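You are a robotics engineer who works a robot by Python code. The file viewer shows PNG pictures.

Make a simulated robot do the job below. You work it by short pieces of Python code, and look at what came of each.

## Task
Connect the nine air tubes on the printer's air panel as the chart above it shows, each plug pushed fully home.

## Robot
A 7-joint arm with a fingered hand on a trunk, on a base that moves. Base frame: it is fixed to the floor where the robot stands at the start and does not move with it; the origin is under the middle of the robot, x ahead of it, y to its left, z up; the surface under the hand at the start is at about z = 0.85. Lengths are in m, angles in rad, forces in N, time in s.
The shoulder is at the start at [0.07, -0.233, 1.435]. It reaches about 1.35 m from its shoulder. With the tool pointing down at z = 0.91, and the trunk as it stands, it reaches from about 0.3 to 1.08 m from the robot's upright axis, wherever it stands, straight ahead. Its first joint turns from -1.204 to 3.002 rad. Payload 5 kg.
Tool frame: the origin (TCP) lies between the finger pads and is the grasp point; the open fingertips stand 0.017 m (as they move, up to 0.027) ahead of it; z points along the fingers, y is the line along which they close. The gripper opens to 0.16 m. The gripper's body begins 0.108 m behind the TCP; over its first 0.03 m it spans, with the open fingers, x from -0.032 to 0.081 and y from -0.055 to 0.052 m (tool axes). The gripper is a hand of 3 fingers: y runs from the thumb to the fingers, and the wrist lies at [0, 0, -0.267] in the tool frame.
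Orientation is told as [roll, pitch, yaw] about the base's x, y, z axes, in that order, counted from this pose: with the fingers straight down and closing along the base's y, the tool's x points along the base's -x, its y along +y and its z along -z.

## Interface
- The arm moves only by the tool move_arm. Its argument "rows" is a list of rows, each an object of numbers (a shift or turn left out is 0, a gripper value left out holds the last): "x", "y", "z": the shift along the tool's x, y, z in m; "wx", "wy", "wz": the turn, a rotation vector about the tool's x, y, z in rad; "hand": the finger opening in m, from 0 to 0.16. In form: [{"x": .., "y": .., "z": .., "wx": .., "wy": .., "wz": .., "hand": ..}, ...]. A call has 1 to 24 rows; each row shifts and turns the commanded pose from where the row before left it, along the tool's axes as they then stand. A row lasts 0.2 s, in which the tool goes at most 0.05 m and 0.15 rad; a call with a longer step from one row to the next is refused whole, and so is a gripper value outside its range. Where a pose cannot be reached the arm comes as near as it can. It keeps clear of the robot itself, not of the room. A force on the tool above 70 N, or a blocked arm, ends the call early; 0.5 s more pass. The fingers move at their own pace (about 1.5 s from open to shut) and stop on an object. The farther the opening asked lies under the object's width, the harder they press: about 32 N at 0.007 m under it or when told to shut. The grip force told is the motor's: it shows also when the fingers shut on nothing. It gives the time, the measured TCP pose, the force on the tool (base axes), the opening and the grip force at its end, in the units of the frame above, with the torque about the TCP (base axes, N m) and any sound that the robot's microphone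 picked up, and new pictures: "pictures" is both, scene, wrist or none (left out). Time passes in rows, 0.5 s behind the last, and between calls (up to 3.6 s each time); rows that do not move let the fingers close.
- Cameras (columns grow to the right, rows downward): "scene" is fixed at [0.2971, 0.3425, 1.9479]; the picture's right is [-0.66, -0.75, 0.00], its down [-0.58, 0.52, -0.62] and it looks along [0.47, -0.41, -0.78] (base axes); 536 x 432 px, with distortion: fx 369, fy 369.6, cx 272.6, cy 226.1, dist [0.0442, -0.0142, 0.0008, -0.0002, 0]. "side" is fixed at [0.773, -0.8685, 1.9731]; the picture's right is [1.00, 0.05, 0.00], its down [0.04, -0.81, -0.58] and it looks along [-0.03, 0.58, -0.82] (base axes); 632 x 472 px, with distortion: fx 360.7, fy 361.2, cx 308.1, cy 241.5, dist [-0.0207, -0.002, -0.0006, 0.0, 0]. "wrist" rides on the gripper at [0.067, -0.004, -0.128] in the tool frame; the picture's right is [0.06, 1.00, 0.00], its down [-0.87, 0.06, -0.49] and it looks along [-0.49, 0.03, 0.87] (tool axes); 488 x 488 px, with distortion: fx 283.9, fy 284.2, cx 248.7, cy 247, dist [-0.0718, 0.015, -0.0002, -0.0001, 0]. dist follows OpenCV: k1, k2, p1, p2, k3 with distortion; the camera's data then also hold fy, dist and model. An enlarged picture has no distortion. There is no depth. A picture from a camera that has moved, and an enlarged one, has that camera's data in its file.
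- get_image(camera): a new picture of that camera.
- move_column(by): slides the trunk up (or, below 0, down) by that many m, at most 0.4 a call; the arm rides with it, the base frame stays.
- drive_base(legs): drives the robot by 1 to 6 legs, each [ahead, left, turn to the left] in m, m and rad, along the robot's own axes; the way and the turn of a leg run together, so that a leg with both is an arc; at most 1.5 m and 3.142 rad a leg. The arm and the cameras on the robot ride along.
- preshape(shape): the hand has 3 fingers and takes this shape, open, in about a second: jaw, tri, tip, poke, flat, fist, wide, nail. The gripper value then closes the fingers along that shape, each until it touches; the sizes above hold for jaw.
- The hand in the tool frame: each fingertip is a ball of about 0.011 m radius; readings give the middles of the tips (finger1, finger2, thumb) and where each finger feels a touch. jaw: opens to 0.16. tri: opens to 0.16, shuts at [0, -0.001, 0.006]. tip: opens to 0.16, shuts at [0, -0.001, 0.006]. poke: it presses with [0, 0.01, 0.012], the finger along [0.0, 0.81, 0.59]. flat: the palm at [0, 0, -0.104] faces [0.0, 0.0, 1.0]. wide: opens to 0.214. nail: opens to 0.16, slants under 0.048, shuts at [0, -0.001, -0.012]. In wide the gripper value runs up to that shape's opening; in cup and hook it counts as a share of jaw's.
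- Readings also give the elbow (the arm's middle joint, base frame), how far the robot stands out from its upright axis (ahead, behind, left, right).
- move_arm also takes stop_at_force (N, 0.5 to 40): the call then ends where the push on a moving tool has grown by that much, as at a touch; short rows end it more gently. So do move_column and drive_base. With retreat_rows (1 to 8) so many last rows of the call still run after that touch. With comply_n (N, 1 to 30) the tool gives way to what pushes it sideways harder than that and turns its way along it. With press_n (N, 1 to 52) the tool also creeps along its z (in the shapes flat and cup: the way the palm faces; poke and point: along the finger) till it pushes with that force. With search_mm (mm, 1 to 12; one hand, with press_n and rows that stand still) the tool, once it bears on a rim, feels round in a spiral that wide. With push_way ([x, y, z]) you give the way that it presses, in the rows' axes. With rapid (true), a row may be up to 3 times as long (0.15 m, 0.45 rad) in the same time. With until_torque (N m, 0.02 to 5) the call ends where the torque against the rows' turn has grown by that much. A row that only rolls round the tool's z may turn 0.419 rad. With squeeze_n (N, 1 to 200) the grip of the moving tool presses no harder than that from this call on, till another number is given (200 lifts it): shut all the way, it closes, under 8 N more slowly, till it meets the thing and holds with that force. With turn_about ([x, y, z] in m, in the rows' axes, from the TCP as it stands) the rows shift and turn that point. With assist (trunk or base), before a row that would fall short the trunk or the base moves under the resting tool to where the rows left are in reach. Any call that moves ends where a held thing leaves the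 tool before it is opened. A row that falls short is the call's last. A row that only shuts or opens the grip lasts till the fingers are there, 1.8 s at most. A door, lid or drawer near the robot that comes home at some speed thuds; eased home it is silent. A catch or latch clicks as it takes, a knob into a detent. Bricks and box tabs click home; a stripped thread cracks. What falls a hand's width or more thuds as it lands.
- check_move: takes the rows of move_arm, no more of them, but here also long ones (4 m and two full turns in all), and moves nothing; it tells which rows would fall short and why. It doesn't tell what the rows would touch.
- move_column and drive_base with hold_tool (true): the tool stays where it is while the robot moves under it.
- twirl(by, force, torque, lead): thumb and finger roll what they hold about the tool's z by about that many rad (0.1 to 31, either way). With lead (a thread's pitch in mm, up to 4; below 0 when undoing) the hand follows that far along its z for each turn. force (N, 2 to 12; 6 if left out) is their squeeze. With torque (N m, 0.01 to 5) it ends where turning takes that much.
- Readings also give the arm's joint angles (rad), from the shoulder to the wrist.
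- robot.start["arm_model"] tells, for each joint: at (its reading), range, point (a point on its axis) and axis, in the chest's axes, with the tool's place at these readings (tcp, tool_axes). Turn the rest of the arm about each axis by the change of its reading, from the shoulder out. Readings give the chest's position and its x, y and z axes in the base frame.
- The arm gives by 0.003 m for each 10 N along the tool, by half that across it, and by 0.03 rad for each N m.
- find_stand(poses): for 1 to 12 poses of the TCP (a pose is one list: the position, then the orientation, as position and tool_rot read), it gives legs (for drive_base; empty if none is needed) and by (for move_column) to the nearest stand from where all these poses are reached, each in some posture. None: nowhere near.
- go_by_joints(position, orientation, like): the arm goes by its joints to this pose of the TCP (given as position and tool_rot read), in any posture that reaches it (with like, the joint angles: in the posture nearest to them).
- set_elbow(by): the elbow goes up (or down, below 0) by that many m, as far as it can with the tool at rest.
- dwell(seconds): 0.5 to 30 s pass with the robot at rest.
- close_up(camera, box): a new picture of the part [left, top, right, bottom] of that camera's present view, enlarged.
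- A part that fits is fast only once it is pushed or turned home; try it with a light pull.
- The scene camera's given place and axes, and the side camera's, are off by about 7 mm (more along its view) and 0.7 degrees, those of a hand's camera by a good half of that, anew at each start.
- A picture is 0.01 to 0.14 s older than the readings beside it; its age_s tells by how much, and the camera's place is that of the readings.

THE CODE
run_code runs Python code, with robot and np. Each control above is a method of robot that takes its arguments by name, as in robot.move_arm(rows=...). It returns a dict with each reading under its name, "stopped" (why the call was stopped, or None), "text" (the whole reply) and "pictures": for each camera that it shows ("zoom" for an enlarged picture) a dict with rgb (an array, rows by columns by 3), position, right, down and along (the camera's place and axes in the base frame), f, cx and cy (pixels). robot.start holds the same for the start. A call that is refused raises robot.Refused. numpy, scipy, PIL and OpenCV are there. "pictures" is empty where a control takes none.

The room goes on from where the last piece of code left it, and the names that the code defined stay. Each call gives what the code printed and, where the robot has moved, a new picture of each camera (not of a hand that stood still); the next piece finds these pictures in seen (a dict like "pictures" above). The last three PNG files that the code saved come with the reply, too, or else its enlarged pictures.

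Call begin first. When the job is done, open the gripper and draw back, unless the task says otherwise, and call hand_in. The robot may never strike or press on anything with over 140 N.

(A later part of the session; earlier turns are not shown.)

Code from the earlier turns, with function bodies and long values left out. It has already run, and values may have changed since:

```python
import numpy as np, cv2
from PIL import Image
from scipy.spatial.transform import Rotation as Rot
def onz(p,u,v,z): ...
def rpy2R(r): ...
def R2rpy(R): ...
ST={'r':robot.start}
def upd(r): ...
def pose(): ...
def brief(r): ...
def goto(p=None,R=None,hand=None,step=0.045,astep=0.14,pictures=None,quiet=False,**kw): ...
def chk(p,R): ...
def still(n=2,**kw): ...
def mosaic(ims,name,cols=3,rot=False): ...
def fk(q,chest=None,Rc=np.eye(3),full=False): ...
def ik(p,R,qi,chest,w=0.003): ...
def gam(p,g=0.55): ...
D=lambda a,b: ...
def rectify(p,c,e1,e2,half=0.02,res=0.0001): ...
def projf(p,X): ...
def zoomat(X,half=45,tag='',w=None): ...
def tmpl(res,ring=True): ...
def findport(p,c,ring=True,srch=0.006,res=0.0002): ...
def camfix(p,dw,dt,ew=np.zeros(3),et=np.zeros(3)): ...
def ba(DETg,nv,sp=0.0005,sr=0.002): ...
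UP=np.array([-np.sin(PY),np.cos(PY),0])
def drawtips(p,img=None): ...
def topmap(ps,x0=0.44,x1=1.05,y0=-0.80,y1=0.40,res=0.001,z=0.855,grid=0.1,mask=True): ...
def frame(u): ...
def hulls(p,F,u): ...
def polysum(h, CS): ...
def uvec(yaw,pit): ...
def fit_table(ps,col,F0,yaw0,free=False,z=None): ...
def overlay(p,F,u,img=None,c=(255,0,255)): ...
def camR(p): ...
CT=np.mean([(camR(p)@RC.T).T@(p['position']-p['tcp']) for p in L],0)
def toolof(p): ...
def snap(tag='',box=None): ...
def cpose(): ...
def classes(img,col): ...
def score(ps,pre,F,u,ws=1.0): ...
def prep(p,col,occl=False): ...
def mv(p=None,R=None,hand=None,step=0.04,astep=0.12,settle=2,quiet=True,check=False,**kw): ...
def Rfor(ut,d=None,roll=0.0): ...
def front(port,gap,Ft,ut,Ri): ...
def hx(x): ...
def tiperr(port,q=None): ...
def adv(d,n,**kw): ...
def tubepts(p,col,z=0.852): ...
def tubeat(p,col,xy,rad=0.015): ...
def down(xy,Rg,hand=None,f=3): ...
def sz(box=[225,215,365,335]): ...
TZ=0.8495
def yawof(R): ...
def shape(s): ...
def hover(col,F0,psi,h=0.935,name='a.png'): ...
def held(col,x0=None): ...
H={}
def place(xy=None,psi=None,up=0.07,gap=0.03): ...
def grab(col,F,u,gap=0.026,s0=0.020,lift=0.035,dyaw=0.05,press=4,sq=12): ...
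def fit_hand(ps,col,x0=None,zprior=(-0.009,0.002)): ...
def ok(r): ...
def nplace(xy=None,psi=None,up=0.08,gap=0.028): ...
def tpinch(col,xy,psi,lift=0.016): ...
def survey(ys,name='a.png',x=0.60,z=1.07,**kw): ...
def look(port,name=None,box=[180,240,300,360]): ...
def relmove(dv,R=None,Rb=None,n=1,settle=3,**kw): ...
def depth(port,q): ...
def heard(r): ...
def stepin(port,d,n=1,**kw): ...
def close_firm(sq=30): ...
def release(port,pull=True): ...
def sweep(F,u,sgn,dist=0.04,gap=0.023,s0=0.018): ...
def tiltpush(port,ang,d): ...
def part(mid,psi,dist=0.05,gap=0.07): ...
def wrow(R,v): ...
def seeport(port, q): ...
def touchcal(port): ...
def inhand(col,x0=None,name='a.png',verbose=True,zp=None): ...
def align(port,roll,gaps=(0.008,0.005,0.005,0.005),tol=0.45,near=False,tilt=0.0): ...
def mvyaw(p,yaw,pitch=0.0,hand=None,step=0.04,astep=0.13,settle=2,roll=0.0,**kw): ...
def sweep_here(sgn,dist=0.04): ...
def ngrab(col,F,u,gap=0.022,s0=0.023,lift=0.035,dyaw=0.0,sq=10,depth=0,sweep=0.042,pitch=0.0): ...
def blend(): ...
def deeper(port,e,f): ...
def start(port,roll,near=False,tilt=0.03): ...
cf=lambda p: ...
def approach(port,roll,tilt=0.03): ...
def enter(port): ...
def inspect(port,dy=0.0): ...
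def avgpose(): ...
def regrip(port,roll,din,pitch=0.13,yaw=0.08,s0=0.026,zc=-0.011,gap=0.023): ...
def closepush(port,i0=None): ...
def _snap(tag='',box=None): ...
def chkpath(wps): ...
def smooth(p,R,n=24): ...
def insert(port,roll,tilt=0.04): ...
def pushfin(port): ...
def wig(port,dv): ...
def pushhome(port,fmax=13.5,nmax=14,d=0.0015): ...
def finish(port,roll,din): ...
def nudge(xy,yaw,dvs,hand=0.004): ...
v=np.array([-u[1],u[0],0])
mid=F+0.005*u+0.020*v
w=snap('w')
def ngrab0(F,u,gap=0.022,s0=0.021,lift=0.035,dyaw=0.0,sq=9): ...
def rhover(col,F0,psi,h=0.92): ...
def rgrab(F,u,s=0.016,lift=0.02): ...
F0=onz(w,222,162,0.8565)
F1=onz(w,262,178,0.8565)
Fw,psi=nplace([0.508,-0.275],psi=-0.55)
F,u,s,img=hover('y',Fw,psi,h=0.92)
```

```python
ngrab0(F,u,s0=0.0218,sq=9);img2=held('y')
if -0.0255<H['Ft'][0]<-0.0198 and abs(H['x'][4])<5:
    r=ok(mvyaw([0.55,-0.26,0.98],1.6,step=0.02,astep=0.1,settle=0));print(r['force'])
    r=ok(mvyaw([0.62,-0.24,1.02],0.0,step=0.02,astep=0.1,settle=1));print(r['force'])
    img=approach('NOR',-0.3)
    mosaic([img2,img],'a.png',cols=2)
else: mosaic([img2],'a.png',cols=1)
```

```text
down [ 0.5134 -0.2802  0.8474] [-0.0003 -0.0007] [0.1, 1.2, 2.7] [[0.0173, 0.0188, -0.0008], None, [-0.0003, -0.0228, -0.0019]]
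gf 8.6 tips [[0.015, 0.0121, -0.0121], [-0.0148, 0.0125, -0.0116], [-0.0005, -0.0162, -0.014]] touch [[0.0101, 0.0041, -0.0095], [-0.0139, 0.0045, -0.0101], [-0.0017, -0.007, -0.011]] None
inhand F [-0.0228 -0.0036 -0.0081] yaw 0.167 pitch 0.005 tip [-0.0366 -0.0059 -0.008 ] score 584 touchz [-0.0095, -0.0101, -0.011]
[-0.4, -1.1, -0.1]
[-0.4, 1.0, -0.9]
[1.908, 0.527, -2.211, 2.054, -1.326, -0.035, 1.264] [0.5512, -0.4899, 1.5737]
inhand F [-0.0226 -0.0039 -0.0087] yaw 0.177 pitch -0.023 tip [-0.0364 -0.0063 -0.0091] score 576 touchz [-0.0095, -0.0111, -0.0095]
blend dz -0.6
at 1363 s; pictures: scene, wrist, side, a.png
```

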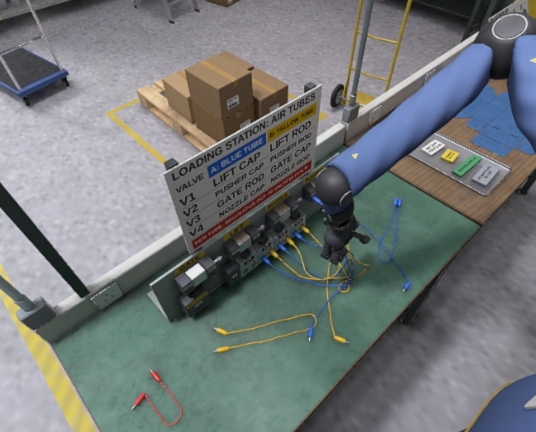

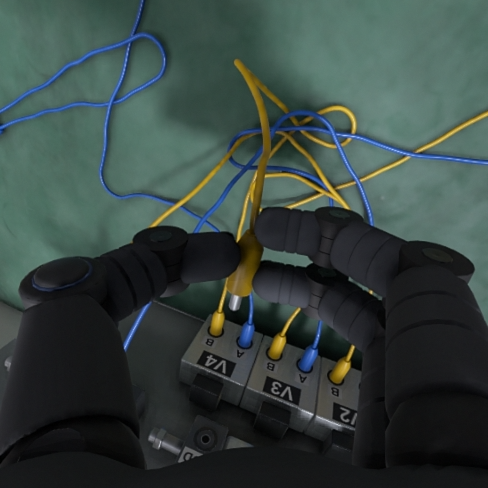

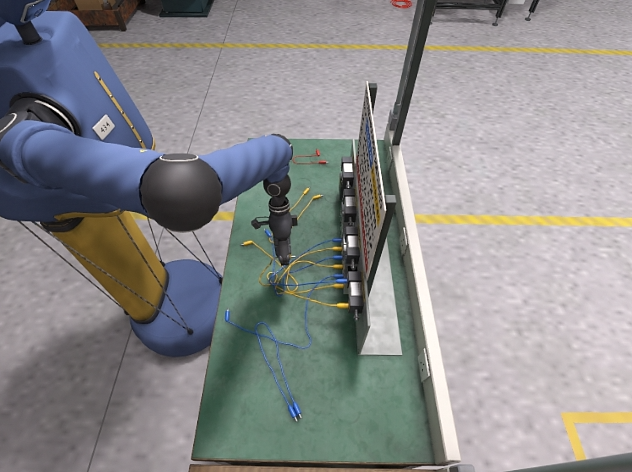

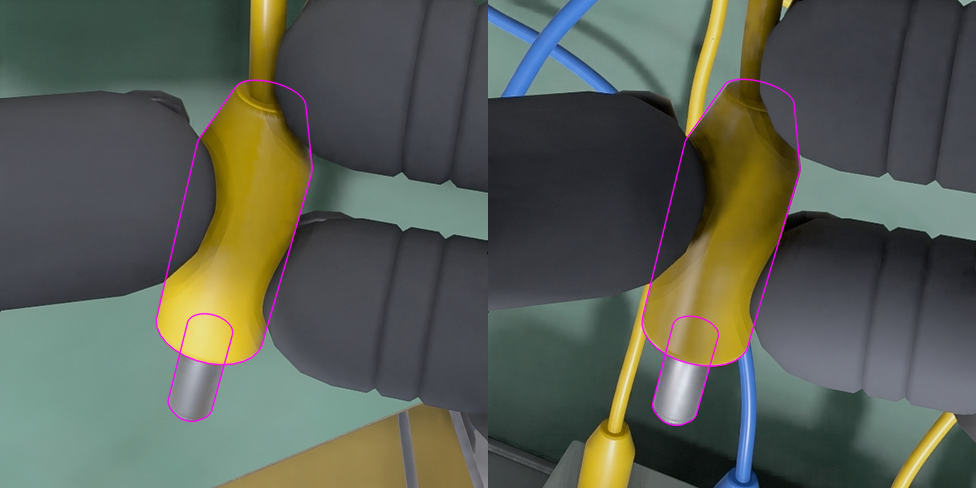

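```python
insert('NOR',-0.3)
```

```text
tip [-15.8   -1.54  -0.77] off [-0.  -0.4  0. ] sc 0.83 dir [ 0.999 -0.002  0.034] [-0.19, -0.29, -0.44]
tip [-7.93 -0.28 -0.98] off [0.3 0.4 0.3] sc 0.84 dir [0.999 0.002 0.039] [-0.21, -0.05, -0.29]
tip [-5.45  0.6   0.62] off [-0.3 -0.7 -0.2] sc 0.81 dir [0.999 0.005 0.044] [-0.08, 0.17, -0.25]
tip [-3.58 -0.11 -0.43] off None sc 0.69 dir [0.999 0.005 0.044] [-0.17, 0.02, -0.43]
d [3.1 1.6 0.4] F [-1.56, 0.23, 0.57] T [0.02, -0.03, 0.02] gf 8.8  []
d [4.6 0.6 0.2] F [-3.51, 0.46, 0.28] T [0.02, -0.03, 0.02] gf 8.6  []
d [6.2 0.4 0.1] F [-6.29, -0.38, 0.71] T [-0.03, -0.06, 0.03] gf 8.8  []
d [ 5.8  1.3 -0.6] F [-6.61, -0.11, 1.04] T [0.03, -0.12, -0.01] gf 9.4  []
regrip pose [ 5.7  1.2 -1.6] [-0.8, 0.07, -0.09] None
closed [-0.05, 0.03, 0.23] [0.03, -0.01, 0.0] 25.8 [[0.0147, 0.0054, -0.0121], [-0.0153, 0.0124, -0.0114], [-0.0004, -0.0133, -0.015]] [None, [-0.0144, 0.0053, -0.0103], [-0.0025, -0.0072, -0.0107]]
d [5.6 0.9 0.9] F [-4.9  1.2  1.4] T [0.01, -0.05, 0.07] gf 5.1  []
d [6.1 0.1 0.5] F [-7.5  0.7  1.6] T [0.01, -0.1, 0.07] gf 4.7  []
d [6.5 0.3 0.2] F [-11.7   0.    2.5] T [0.04, -0.14, 0.02] gf 5.1  []
d [7.5 0.3 2.3] F [-14.    0.6   1.7] T [-0.02, -0.16, 0.05] gf 4.7  []
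d [9.2 0.2 2.2] F [-14.7   1.2   1.4] T [0.01, -0.1, 0.08] gf 5.0  []
d [12.1  1.1  3.6] F [-9.7  0.4  0.9] T [0.03, -0.05, 0.0] gf 4.7  ['heard: snap']
d [14.4  0.4  4.5] F [-9.   0.5  0.6] T [0.02, -0.07, 0.0] gf 5.0  []
d [14.6  2.1  4.6] F [-13.    0.6   0.8] T [-0.04, -0.1, -0.01] gf 5.4  []
d [14.9  2.5  4.7] F [-16.5   1.2   1. ] T [0.01, -0.12, 0.04] gf 4.9  []
snapped True
d [14.5  2.5  4.4] F [-7.86, 1.41, 2.81] T [0.03, -0.07, -0.02] gf 4.8  []
d [13.7  0.7  3.7] F [-2.49, 1.67, 0.47] T [-0.01, -0.04, 0.01] gf 5.4  []
d [13.   2.9  3.6] F [2.32, 1.55, 1.16] T [0.02, 0.04, 0.02] gf 4.7  []
at 1399 s; pictures: scene, wrist, side, b.png, a.png
```

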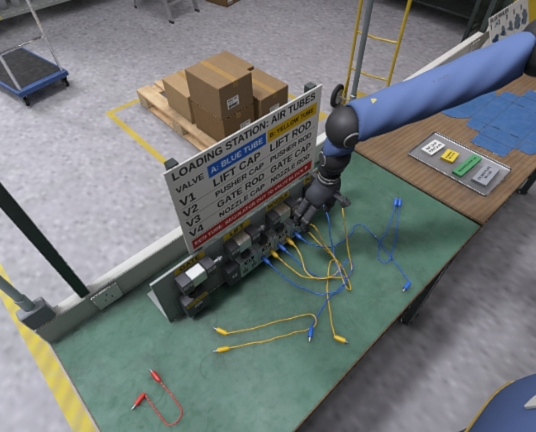

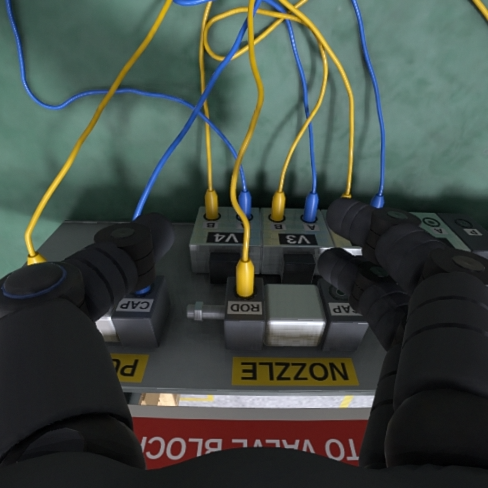

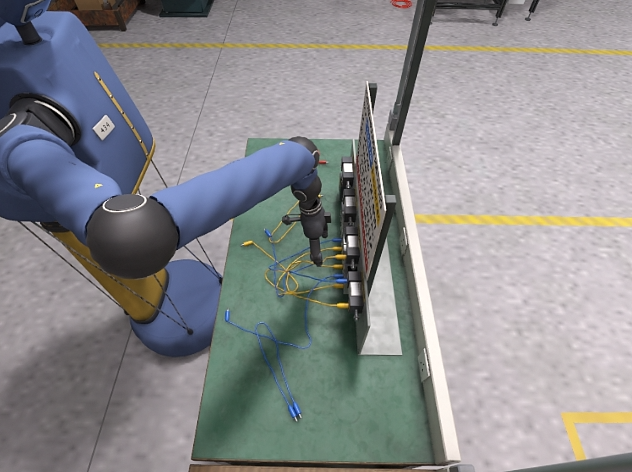

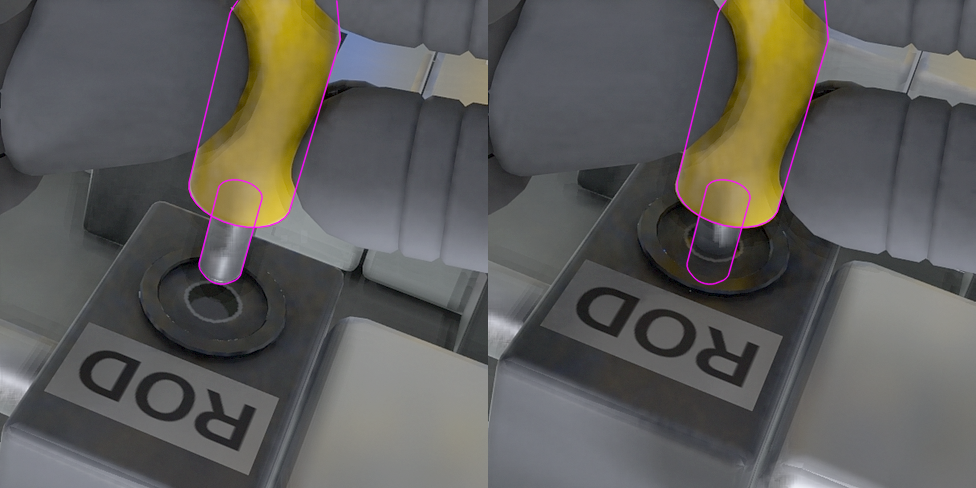

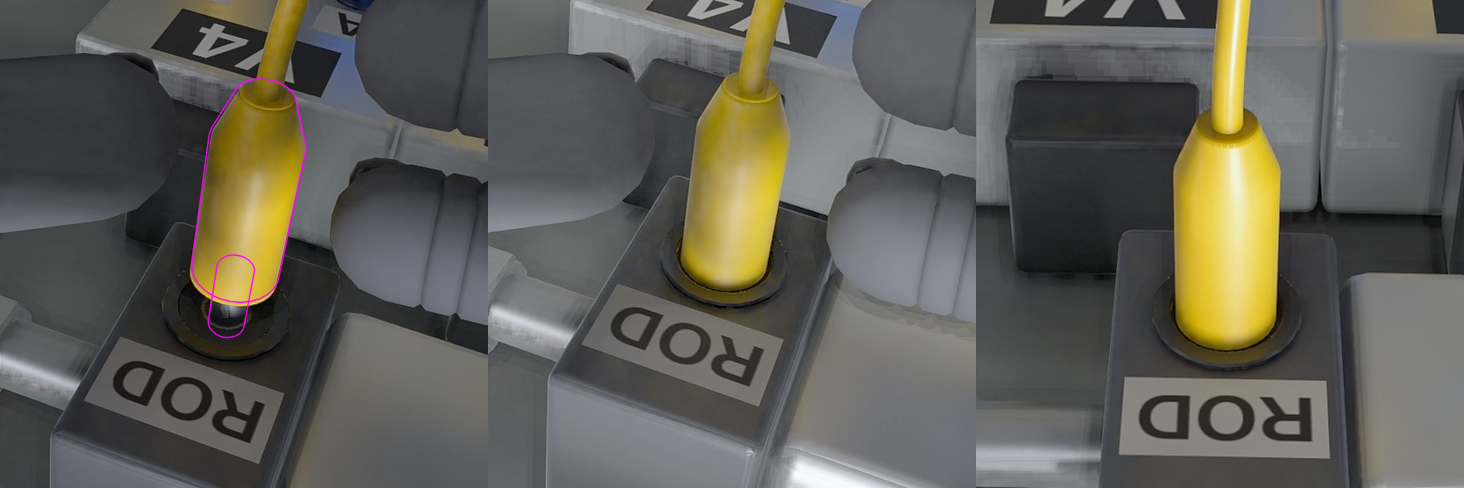

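```python
ok(mvyaw([0.70,-0.25,1.12],0,hand=0.045,settle=0))
ok(mvyaw([0.52,-0.36,1.05],0.8,hand=0.045,settle=0))
F,u,s,img=hover('b',[0.473,-0.372],1.62,h=0.92)
if s>250:
    ngrab0(F,u,s0=0.0175,sq=9,lift=0.02);i2=held('b');mosaic([img,i2],'b.png',cols=2)
    Fw,psi=nplace([0.505,-0.33],psi=2.25)
    F,u,s,img=hover('b',Fw,psi,h=0.92)
```

```text
plug [ 0.4738 -0.3696  0.8565] psi 1.672 score 366
down [ 0.4776 -0.386   0.8483] [0.0015 0.0009] [-1.2, 1.1, 4.0] [[0.0144, 0.0203, -0.0014], [-0.0162, 0.018, -0.0012], [-0.0001, -0.0233, -0.0014]]
gf 8.8 tips [[0.0148, 0.0129, -0.0116], [-0.015, 0.0125, -0.0122], [0.0001, -0.0161, -0.0127]] touch [[0.0128, 0.005, -0.011], [-0.0138, 0.0045, -0.0117], [-0.0004, -0.0066, -0.0107]] None
inhand F [-0.0177 -0.0019 -0.0081] yaw 0.087 pitch -0.005 tip [-0.0317 -0.0031 -0.0081] score 485 touchz [-0.011, -0.0117, -0.0107]
placed [ 0.5035 -0.3297  0.8488] [ 0.4939 -0.3146  0.8569] 2.1600167653001874
plug [ 0.4931 -0.315   0.8565] psi 2.187 score 363
at 1424 s; pictures: scene, wrist, side, b.png, a.png
```

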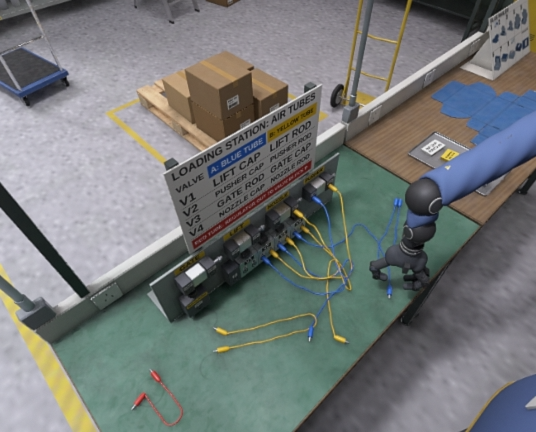

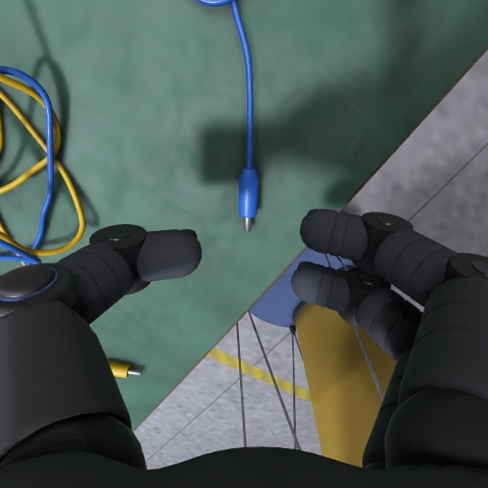

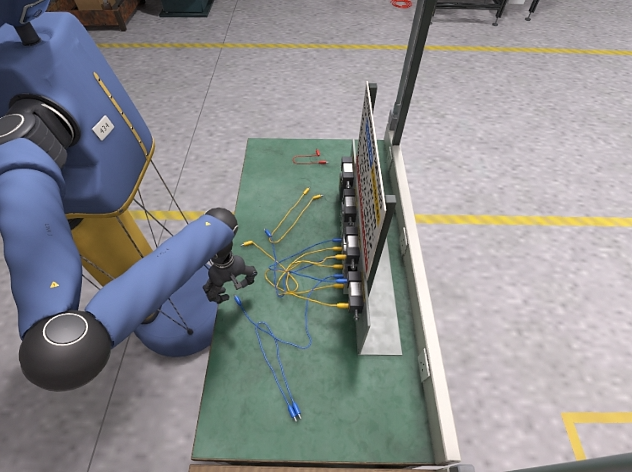

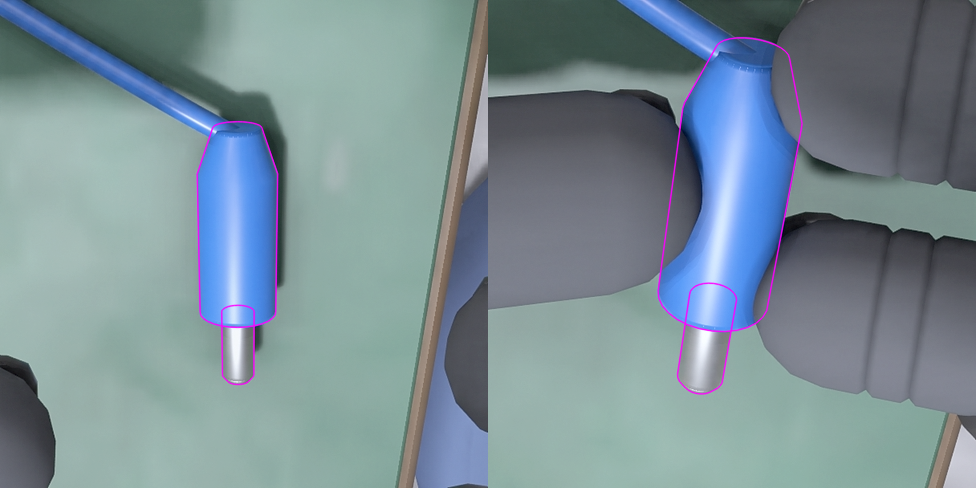

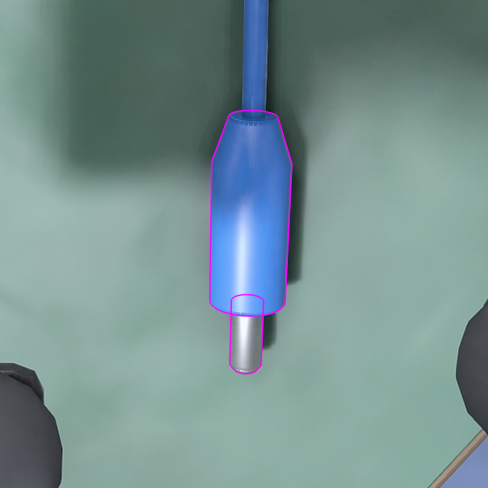

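```python
ngrab0(F,u,s0=0.0215,sq=9);img2=held('b')
if -0.0255<H['Ft'][0]<-0.0198 and abs(H['x'][4])<5:
    r=ok(mvyaw([0.54,-0.30,1.0],1.6,step=0.02,astep=0.1,settle=0));print(r['force'])
    r=ok(mvyaw([0.60,-0.20,1.05],0.4,step=0.02,astep=0.1,settle=1));print(r['force'])
    img=approach('NOC',-0.3);print(ST['r']['force'])
    mosaic([img2,img,gam(sz([225,215,385,355]),0.8)],'a.png',cols=3)
else: mosaic([img2],'a.png',cols=1)
```

```text
down [ 0.5055 -0.3333  0.849 ] [-0.0005 -0.001 ] [-0.4, -0.1, 4.9] [[0.0158, 0.0182, -0.0021], None, [-0.0005, -0.023, -0.0013]]
gf 8.9 tips [[0.0146, 0.0125, -0.0122], [-0.0146, 0.0145, -0.0109], [0.0, -0.0154, -0.0144]] touch [[0.0119, 0.0053, -0.0088], [-0.0135, 0.0059, -0.0087], [-0.0012, -0.007, -0.0111]] None
inhand F [-0.0215 -0.0015 -0.0074] yaw 0.104 pitch -0.002 tip [-0.0354 -0.0029 -0.0074] score 507 touchz [-0.0088, -0.0087, -0.0111]
[0.1, 0.2, 0.1]
[-0.3, 0.2, 0.2]
[1.902, 0.361, -2.204, 2.007, -1.286, 0.035, 1.428] [0.5842, -0.4024, 1.5872]
inhand F [-0.0221 -0.0023 -0.0082] yaw 0.146 pitch -0.125 tip [-0.0359 -0.0043 -0.0099] score 553 touchz [-0.0038, -0.0101, -0.0104]
Traceback (most recent call last):
  File "code139", line 5, in <module>
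    img=approach('NOC',-0.3);print(ST['r']['force'])
  File "code93", line 9, in approach
    mosaic([img],'a.png',cols=1);raise RuntimeError('fit jumped')
                                 ^^^^^^^^^^^^^^^^^^^^^^^^^^^^^^^^
RuntimeError: fit jumped
at 1445 s; pictures: scene, wrist, side, a.png
```

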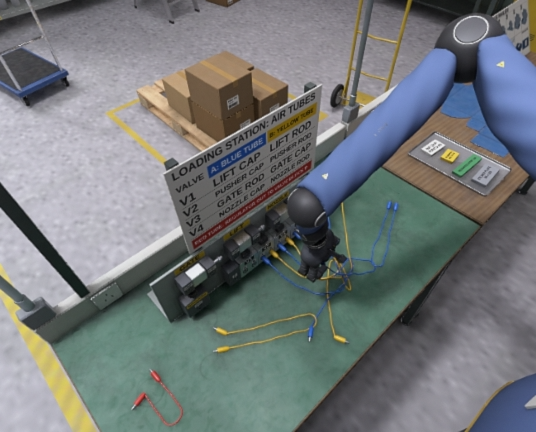

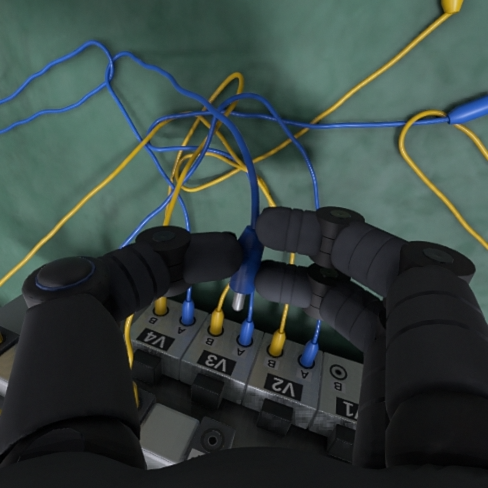

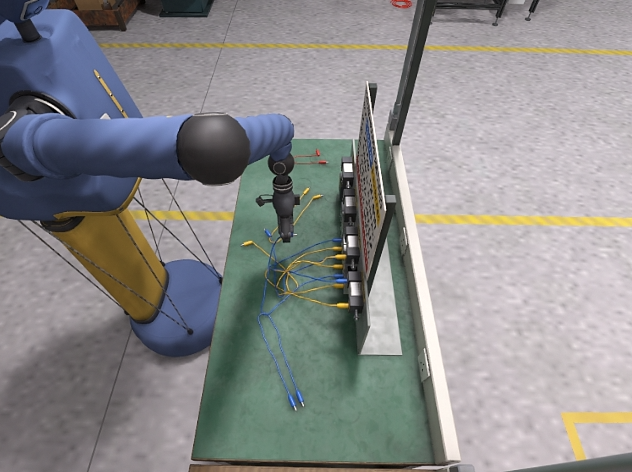

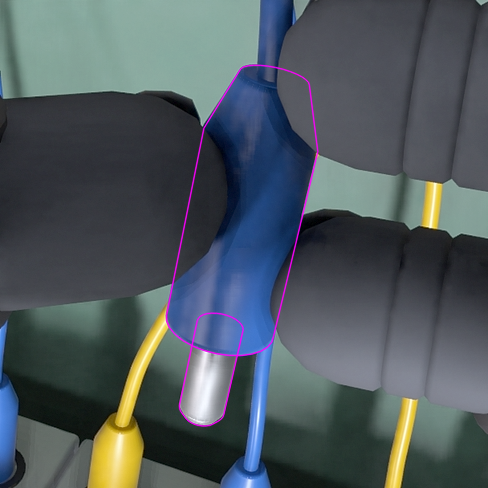

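```python
a=robot.close_up(camera='wrist',box=[50,10,190,150])['pictures']['zoom']
b=sz([235,275,315,355])
mosaic([gam(a,0.8),cv2.resize(gam(b,0.8),(488,488))],'a.png',cols=2)
```

```text
at 1445 s; pictures: a.png
```

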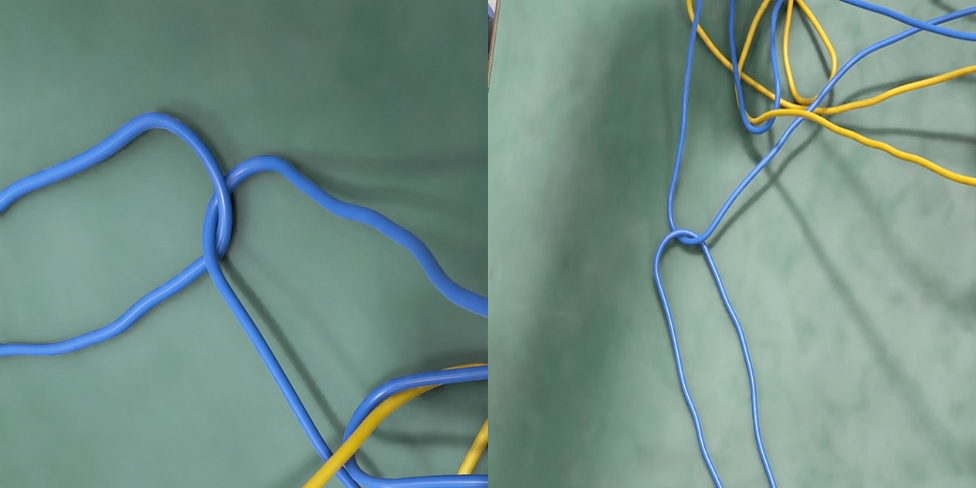

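```python
blend()
Ri=Rot.from_rotvec(-0.09*UP).as_matrix()@Rfor(H['ut'],roll=-0.3);print(R2rpy(Ri))
tg=front('NOC',0.03,H['Ft'],H['ut'],Ri)+[0,0.03,0.02]
r=ok(mv(tg,Ri,step=0.008,astep=0.05,settle=3));print(r.get('mean force'),r.get('touch'))
a=gam(sz([225,215,385,375]),0.8)
tg=front('NOC',0.17,H['Ft'],H['ut'],Ri)
r=ok(mv(tg,Ri,step=0.015,astep=0.05,settle=3));print(r.get('mean force'),r.get('touch'))
img=held('b',H['x'].copy());blend()
mosaic([cv2.resize(a,(488,488)),img],'a.png',cols=2)
```

```text
blend dz -1.7
[-0.2917  0.0725  0.1288]
[0.16, -0.33, -0.4] [[0.0092, 0.0049, -0.0047], [-0.0144, 0.0051, -0.0106], [-0.0024, -0.0055, -0.0099]]
[-0.23, -0.07, -0.45] [[0.0094, 0.0054, -0.0034], [-0.0138, 0.0051, -0.0104], [-0.0018, -0.0058, -0.0103]]
inhand F [-0.0222 -0.0025 -0.008 ] yaw 0.157 pitch -0.140 tip [-0.0359 -0.0047 -0.01  ] score 546 touchz [-0.0034, -0.0104, -0.0103]
blend dz -2.0
at 1453 s; pictures: scene, wrist, side, a.png
```

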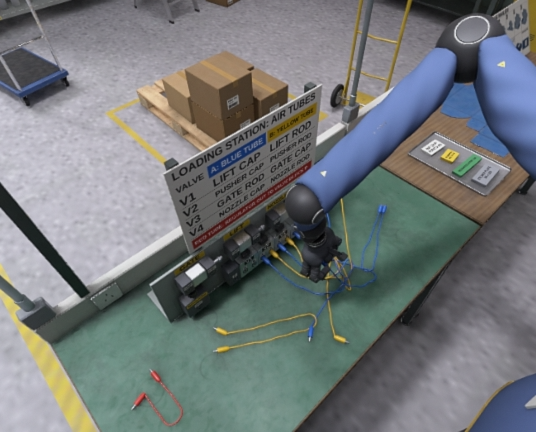

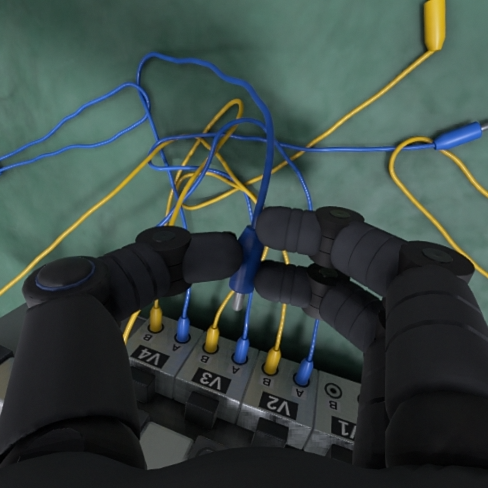

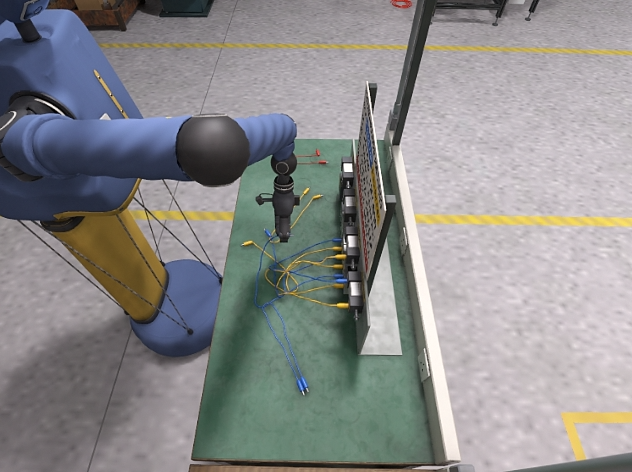

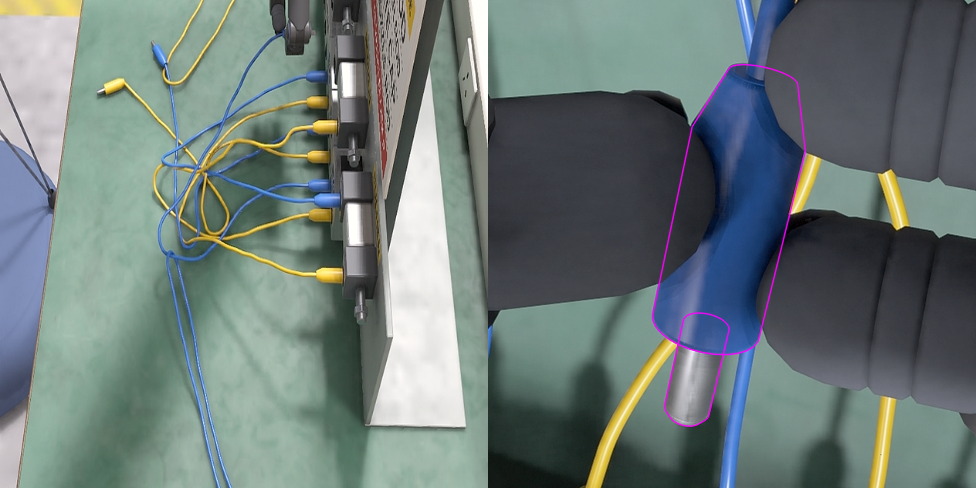

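```python
H['Ft'],H['ut']=hx(H['x']);tip=H['Ft']+0.014*H['ut'];d=tip-CT;H['Ft']=H['Ft']+d/d[2]*(-0.001)
i1=align('NOC',-0.3,tilt=0.125);print(R2rpy(cpose()[1]))
r,img,e,f=enter('NOC')
mosaic([gam(i1,0.8),gam(img,0.8)],'a.png',cols=2)
```

```text
tip [-14.16   1.09   0.03] off [-0.1 -0.8  0.1] sc 0.83 dir [ 0.991 -0.003  0.132] [0.19, -0.02, -0.58]
tip [-7.6   0.68  1.32] off [ 0.2 -1.8  0.5] sc 0.77 dir [0.992 0.008 0.124] [0.18, -0.07, -0.28]
tip [-5.14 -0.36  1.62] off [-0.5  0.1 -0.5] sc 0.77 dir [ 0.991 -0.002  0.13 ] [0.12, 0.22, -0.49]
tip [-6.1  -0.05 -0.34] off [-0.3 -0.5 -0.2] sc 0.70 dir [ 0.992 -0.001  0.128] [-0.04, -0.4, 0.24]
[-0.2912  0.0509  0.1338]
d [ 0.4  1.  -0.4] F [-1.2, 0.2, 0.1] T [0.0, -0.01, -0.01] gf 7.9 stopped in row 8:  []
at 1462 s; pictures: scene, wrist, side, a.png
```

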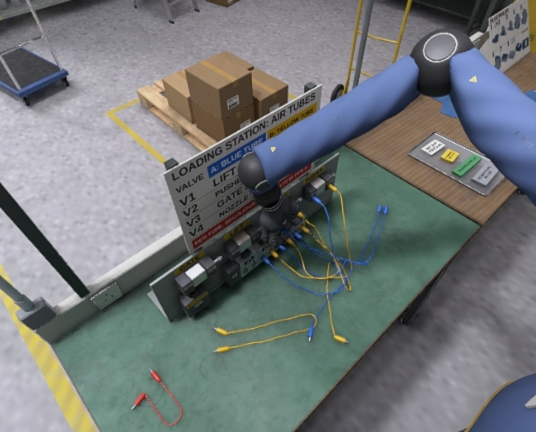

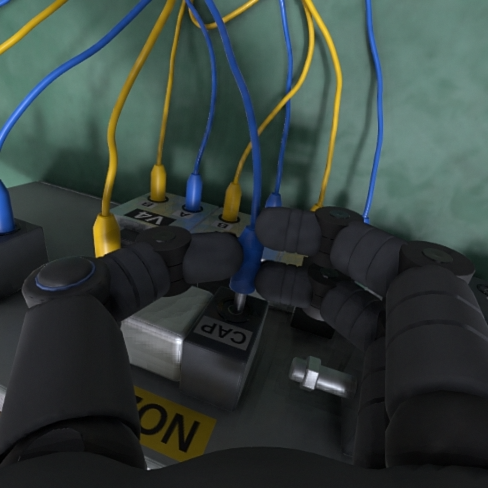

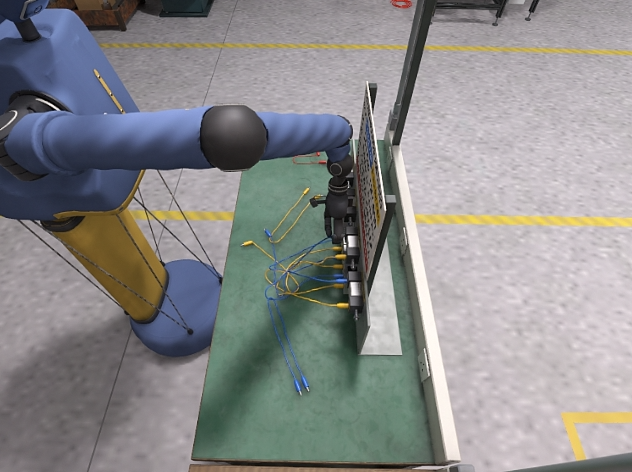

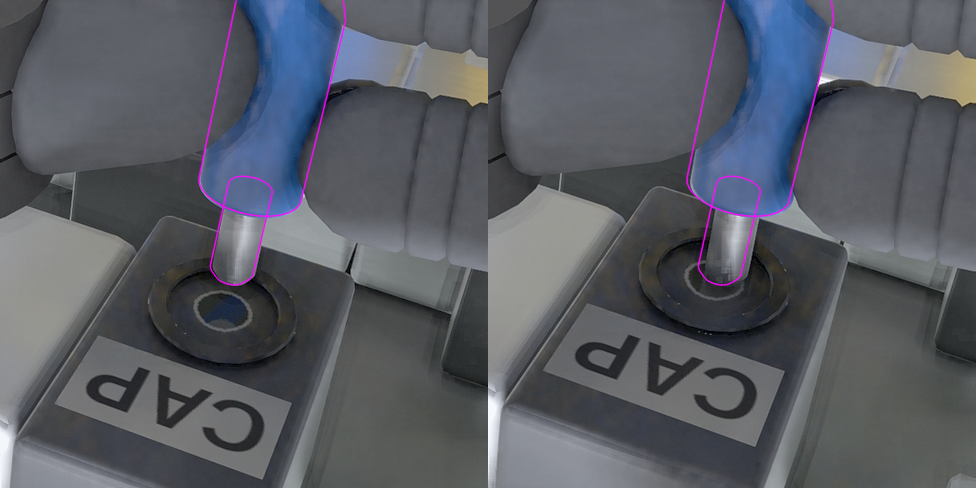

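```python
ims=[]
for dv in [[-0.0005,-0.0008,0.0018],[0.0015,0,0.0003],[0.0015,0,0.0008]]:
    sn,img=wig('NOC',dv);ims.append(gam(img,0.8));print(ST['r'].get('touch'))
    if -ST['r']['mean force'][0]>4.5: break
mosaic(ims,'a.png')
```

```text
wig [-0.   0.2  2.5] [-0.5, -0.21, -0.06] [0.02, 0.0, 0.0] 5.9 []
[[0.01, 0.0048, -0.0035], [-0.0139, 0.0043, -0.0101], [-0.0025, -0.0062, -0.0106]]
wig [1.3 0.6 2.5] [-0.23, -0.12, -0.32] [0.01, -0.05, 0.01] 6.2 []
[[0.0094, 0.0052, -0.0027], [-0.014, 0.0051, -0.0098], [-0.0017, -0.006, -0.0104]]
wig [3.7 0.1 2.3] [-1.35, 0.3, -0.52] [-0.05, -0.01, 0.0] 6.0 []
[[0.01, 0.005, -0.0026], [-0.0139, 0.0049, -0.0089], [-0.0019, -0.0055, -0.0093]]
at 1465 s; pictures: scene, wrist, side, a.png
```

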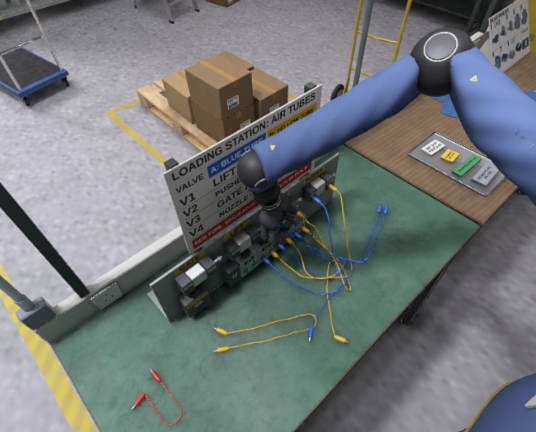

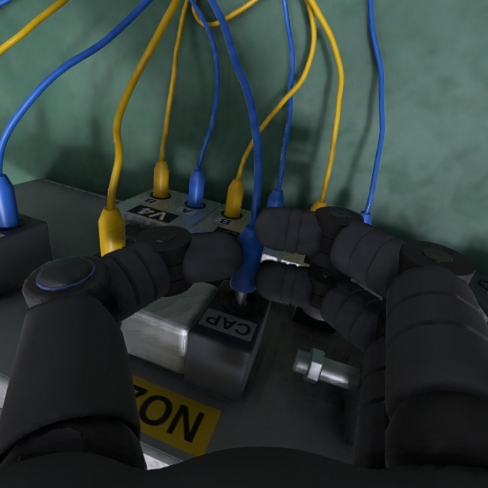

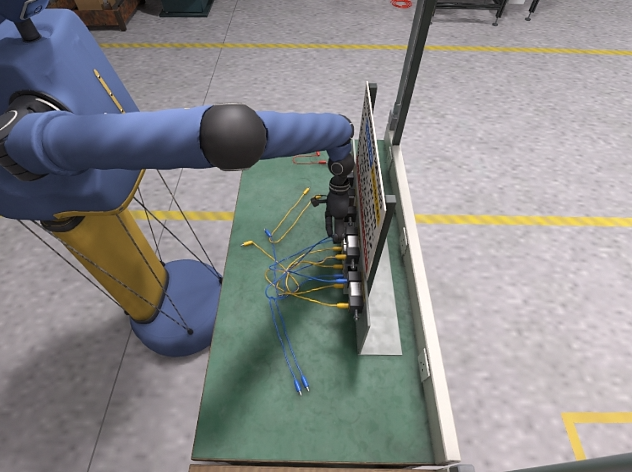

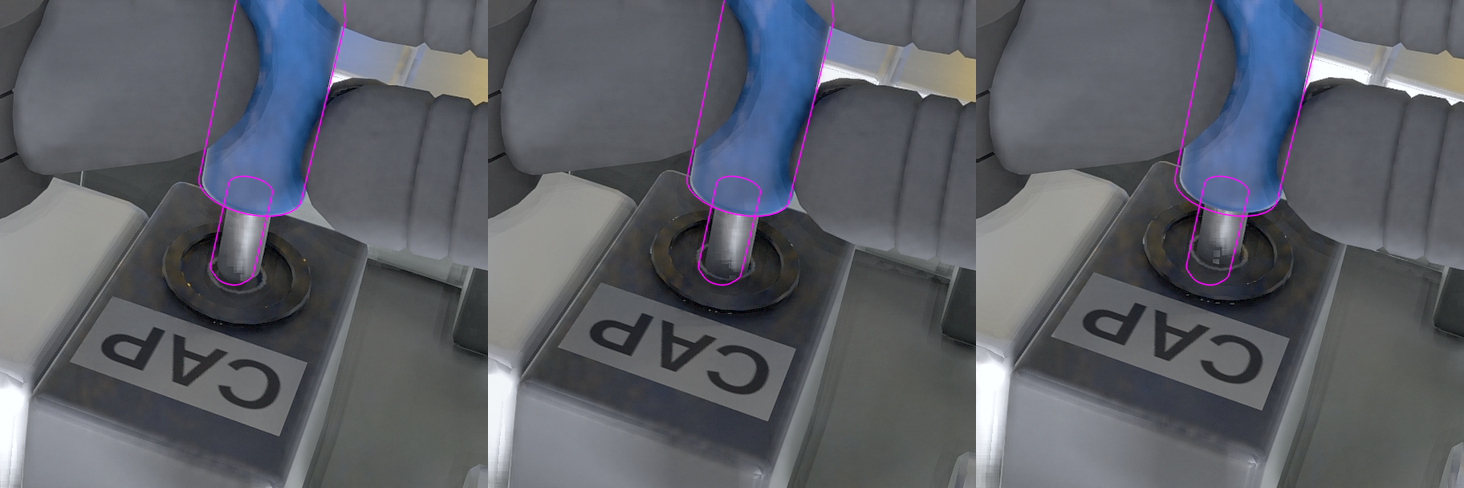

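```python
ims=[]
for dv in [[0.0015,0,0.0013],[0.0015,0,0.001],[0.0015,0,0.0006],[0.0015,0,0.0003]]:
    sn,img=wig('NOC',dv);ims.append(gam(img,0.8));print(ST['r'].get('touch'))
    if -ST['r']['mean force'][0]>5.5: break
mosaic(ims,'a.png',cols=2)
```

```text
wig [ 3.8 -0.7  3.6] [-2.68, -0.68, -0.86] [-0.01, 0.01, 0.02] 9.0 []
[[0.0098, 0.0052, -0.0037], [-0.0152, 0.0052, -0.0073], [-0.004, -0.0058, -0.0057]]
wig [ 6.  -0.4  4.8] [-4.15, 0.09, -0.74] [0.0, 0.04, 0.01] 8.8 []
[[0.0103, 0.005, -0.0041], [-0.0151, 0.0047, -0.0085], [-0.0036, -0.0059, -0.0058]]
wig [7.3 1.8 5.6] [-3.01, -0.32, -1.01] [-0.02, 0.02, 0.05] 9.1 []
[[0.0097, 0.0052, -0.0048], [-0.0148, 0.0046, -0.0074], [-0.0041, -0.006, -0.006]]
wig [ 7.1 -0.1  5.6] [-3.1, -0.55, -1.16] [0.0, 0.03, -0.02] 9.5 []
[[0.0097, 0.005, -0.0032], [-0.0157, 0.0054, -0.0084], [-0.0043, -0.0065, -0.0051]]
at 1469 s; pictures: scene, wrist, side, a.png
```

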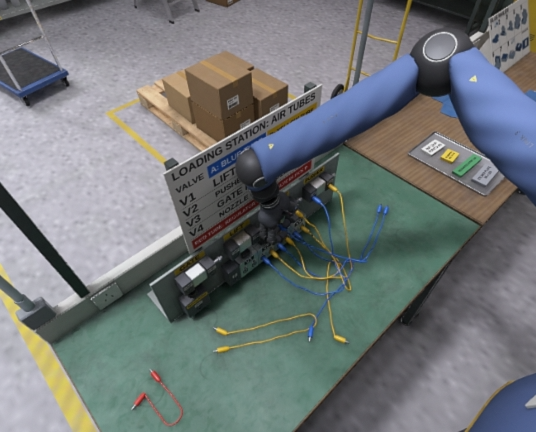

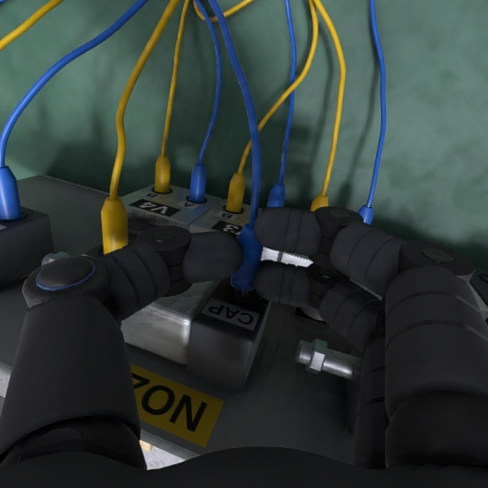

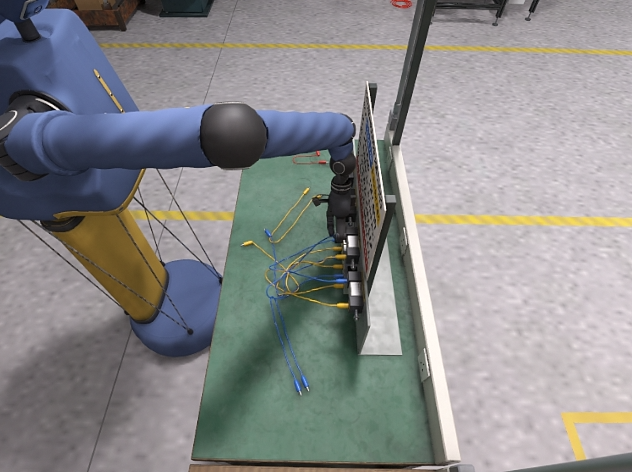

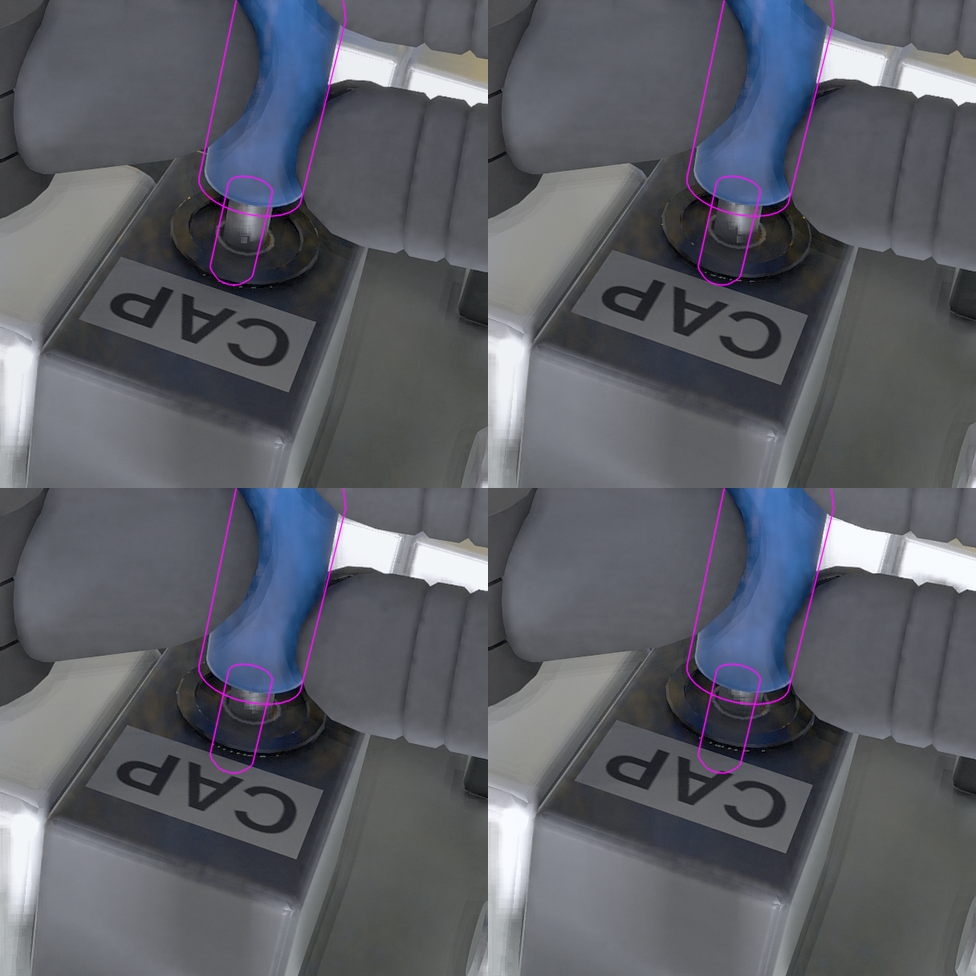

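```python
sn=finish('NOC',-0.3,0.008)
```

```text
regrip pose [ 8.7  0.2 -0.5] [0.19, 0.01, -0.11] None
closed [-0.17, 0.39, 0.03] [0.02, -0.03, 0.03] 21.4 [[0.0155, 0.0088, -0.0117], [-0.0145, 0.0128, -0.0126], [0.0, -0.0165, -0.014]] [[0.0094, 0.0032, -0.0113], [-0.0143, 0.0053, -0.012], [0.0002, -0.008, -0.0128]]
d [ 8.7  1.2 -1.7] F [-3.5  0.5  0.2] T [0.02, -0.04, 0.01] gf 26.0  []
d [10.9  0.8 -0.7] F [-7.9  0.8  0.1] T [0.0, -0.05, 0.05] gf 26.0  []
d [10.2  0.6 -0. ] F [-10.4  -0.2   0.1] T [0.01, -0.1, 0.05] gf 25.6  []
d [11.4  1.  -0.9] F [-13.2   0.3  -0. ] T [-0.03, -0.12, 0.05] gf 25.7  []
d [14.2 -0.9  0.2] F [-10.5   1.   -0.8] T [0.01, -0.04, 0.04] gf 25.4  ['heard: snap']
d [14.6 -0.9  0.2] F [-10.1   1.1  -1. ] T [0.02, -0.07, 0.09] gf 25.8  []
d [15.4 -0.3 -0.6] F [-17.4   2.4  -0.2] T [-0.04, -0.16, 0.07] gf 25.9  []
snapped True
d [15.  -0.1 -0.5] F [-4.27, 1.33, -0.78] T [-0.03, 0.02, 0.03] gf 26.3  []
d [14.9  1.3  0.5] F [2.06, 2.64, -1.41] T [-0.03, 0.09, 0.05] gf 26.0  []
at 1489 s; pictures: scene, wrist, side, a.png
```

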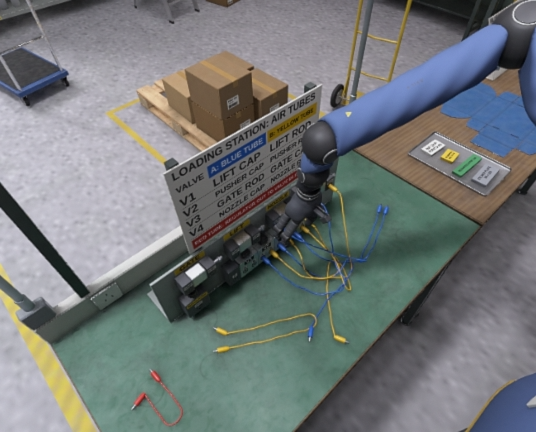

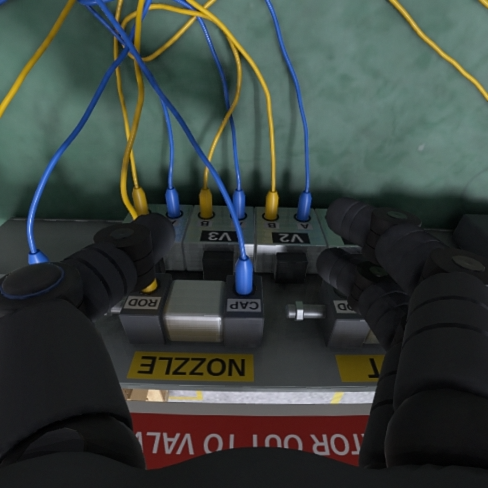

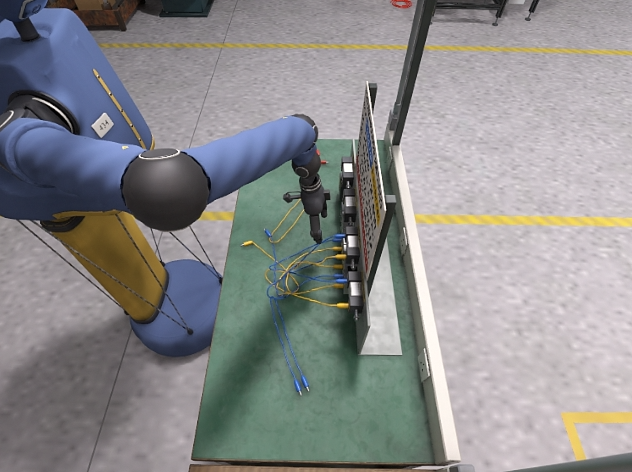

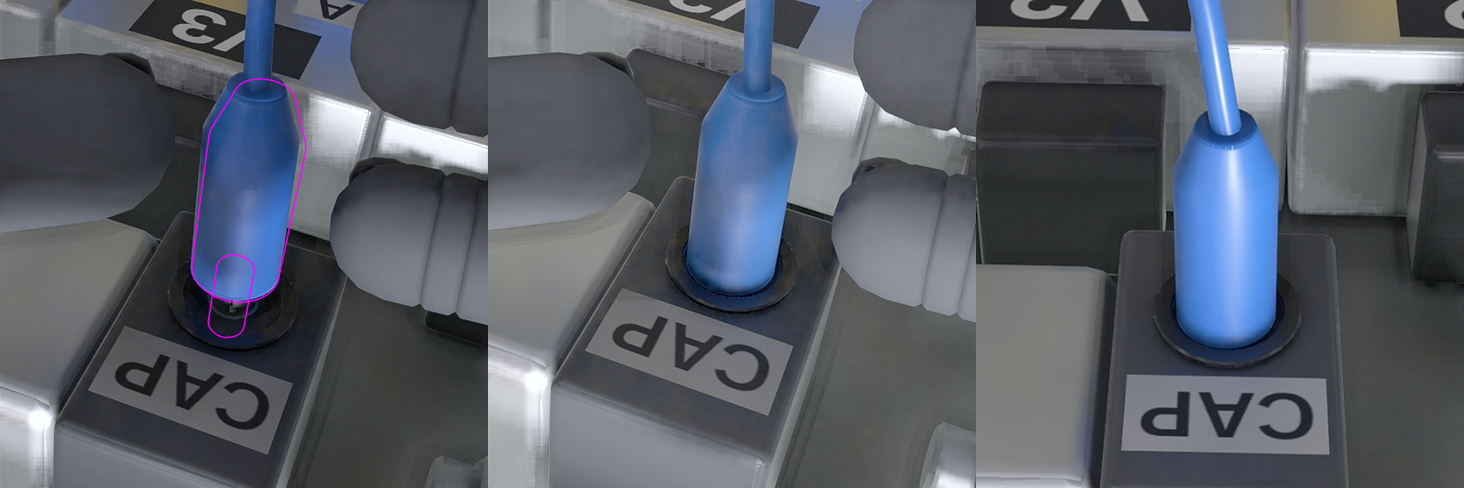

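```python
ok(mvyaw([0.70,-0.16,1.14],0,pitch=0.0,hand=0.16,settle=0))
ok(mvyaw([0.64,-0.24,1.08],0,pitch=0.1,hand=0.16,settle=3))
w=snap('w');z=zoomat(np.array([0.665,-0.25,0.87]),100)
Image.fromarray(cv2.resize(gam(z,0.8)[::-1,::-1],(976,976),interpolation=cv2.INTER_CUBIC)).save('a.png')
Image.fromarray(cv2.resize(gam(sz([245,235,345,315]),0.8),None,fx=1.6,fy=1.6,interpolation=cv2.INTER_CUBIC)).save('b.png')
```

```text
at 1493 s; pictures: scene, wrist, side, a.png, b.png
```

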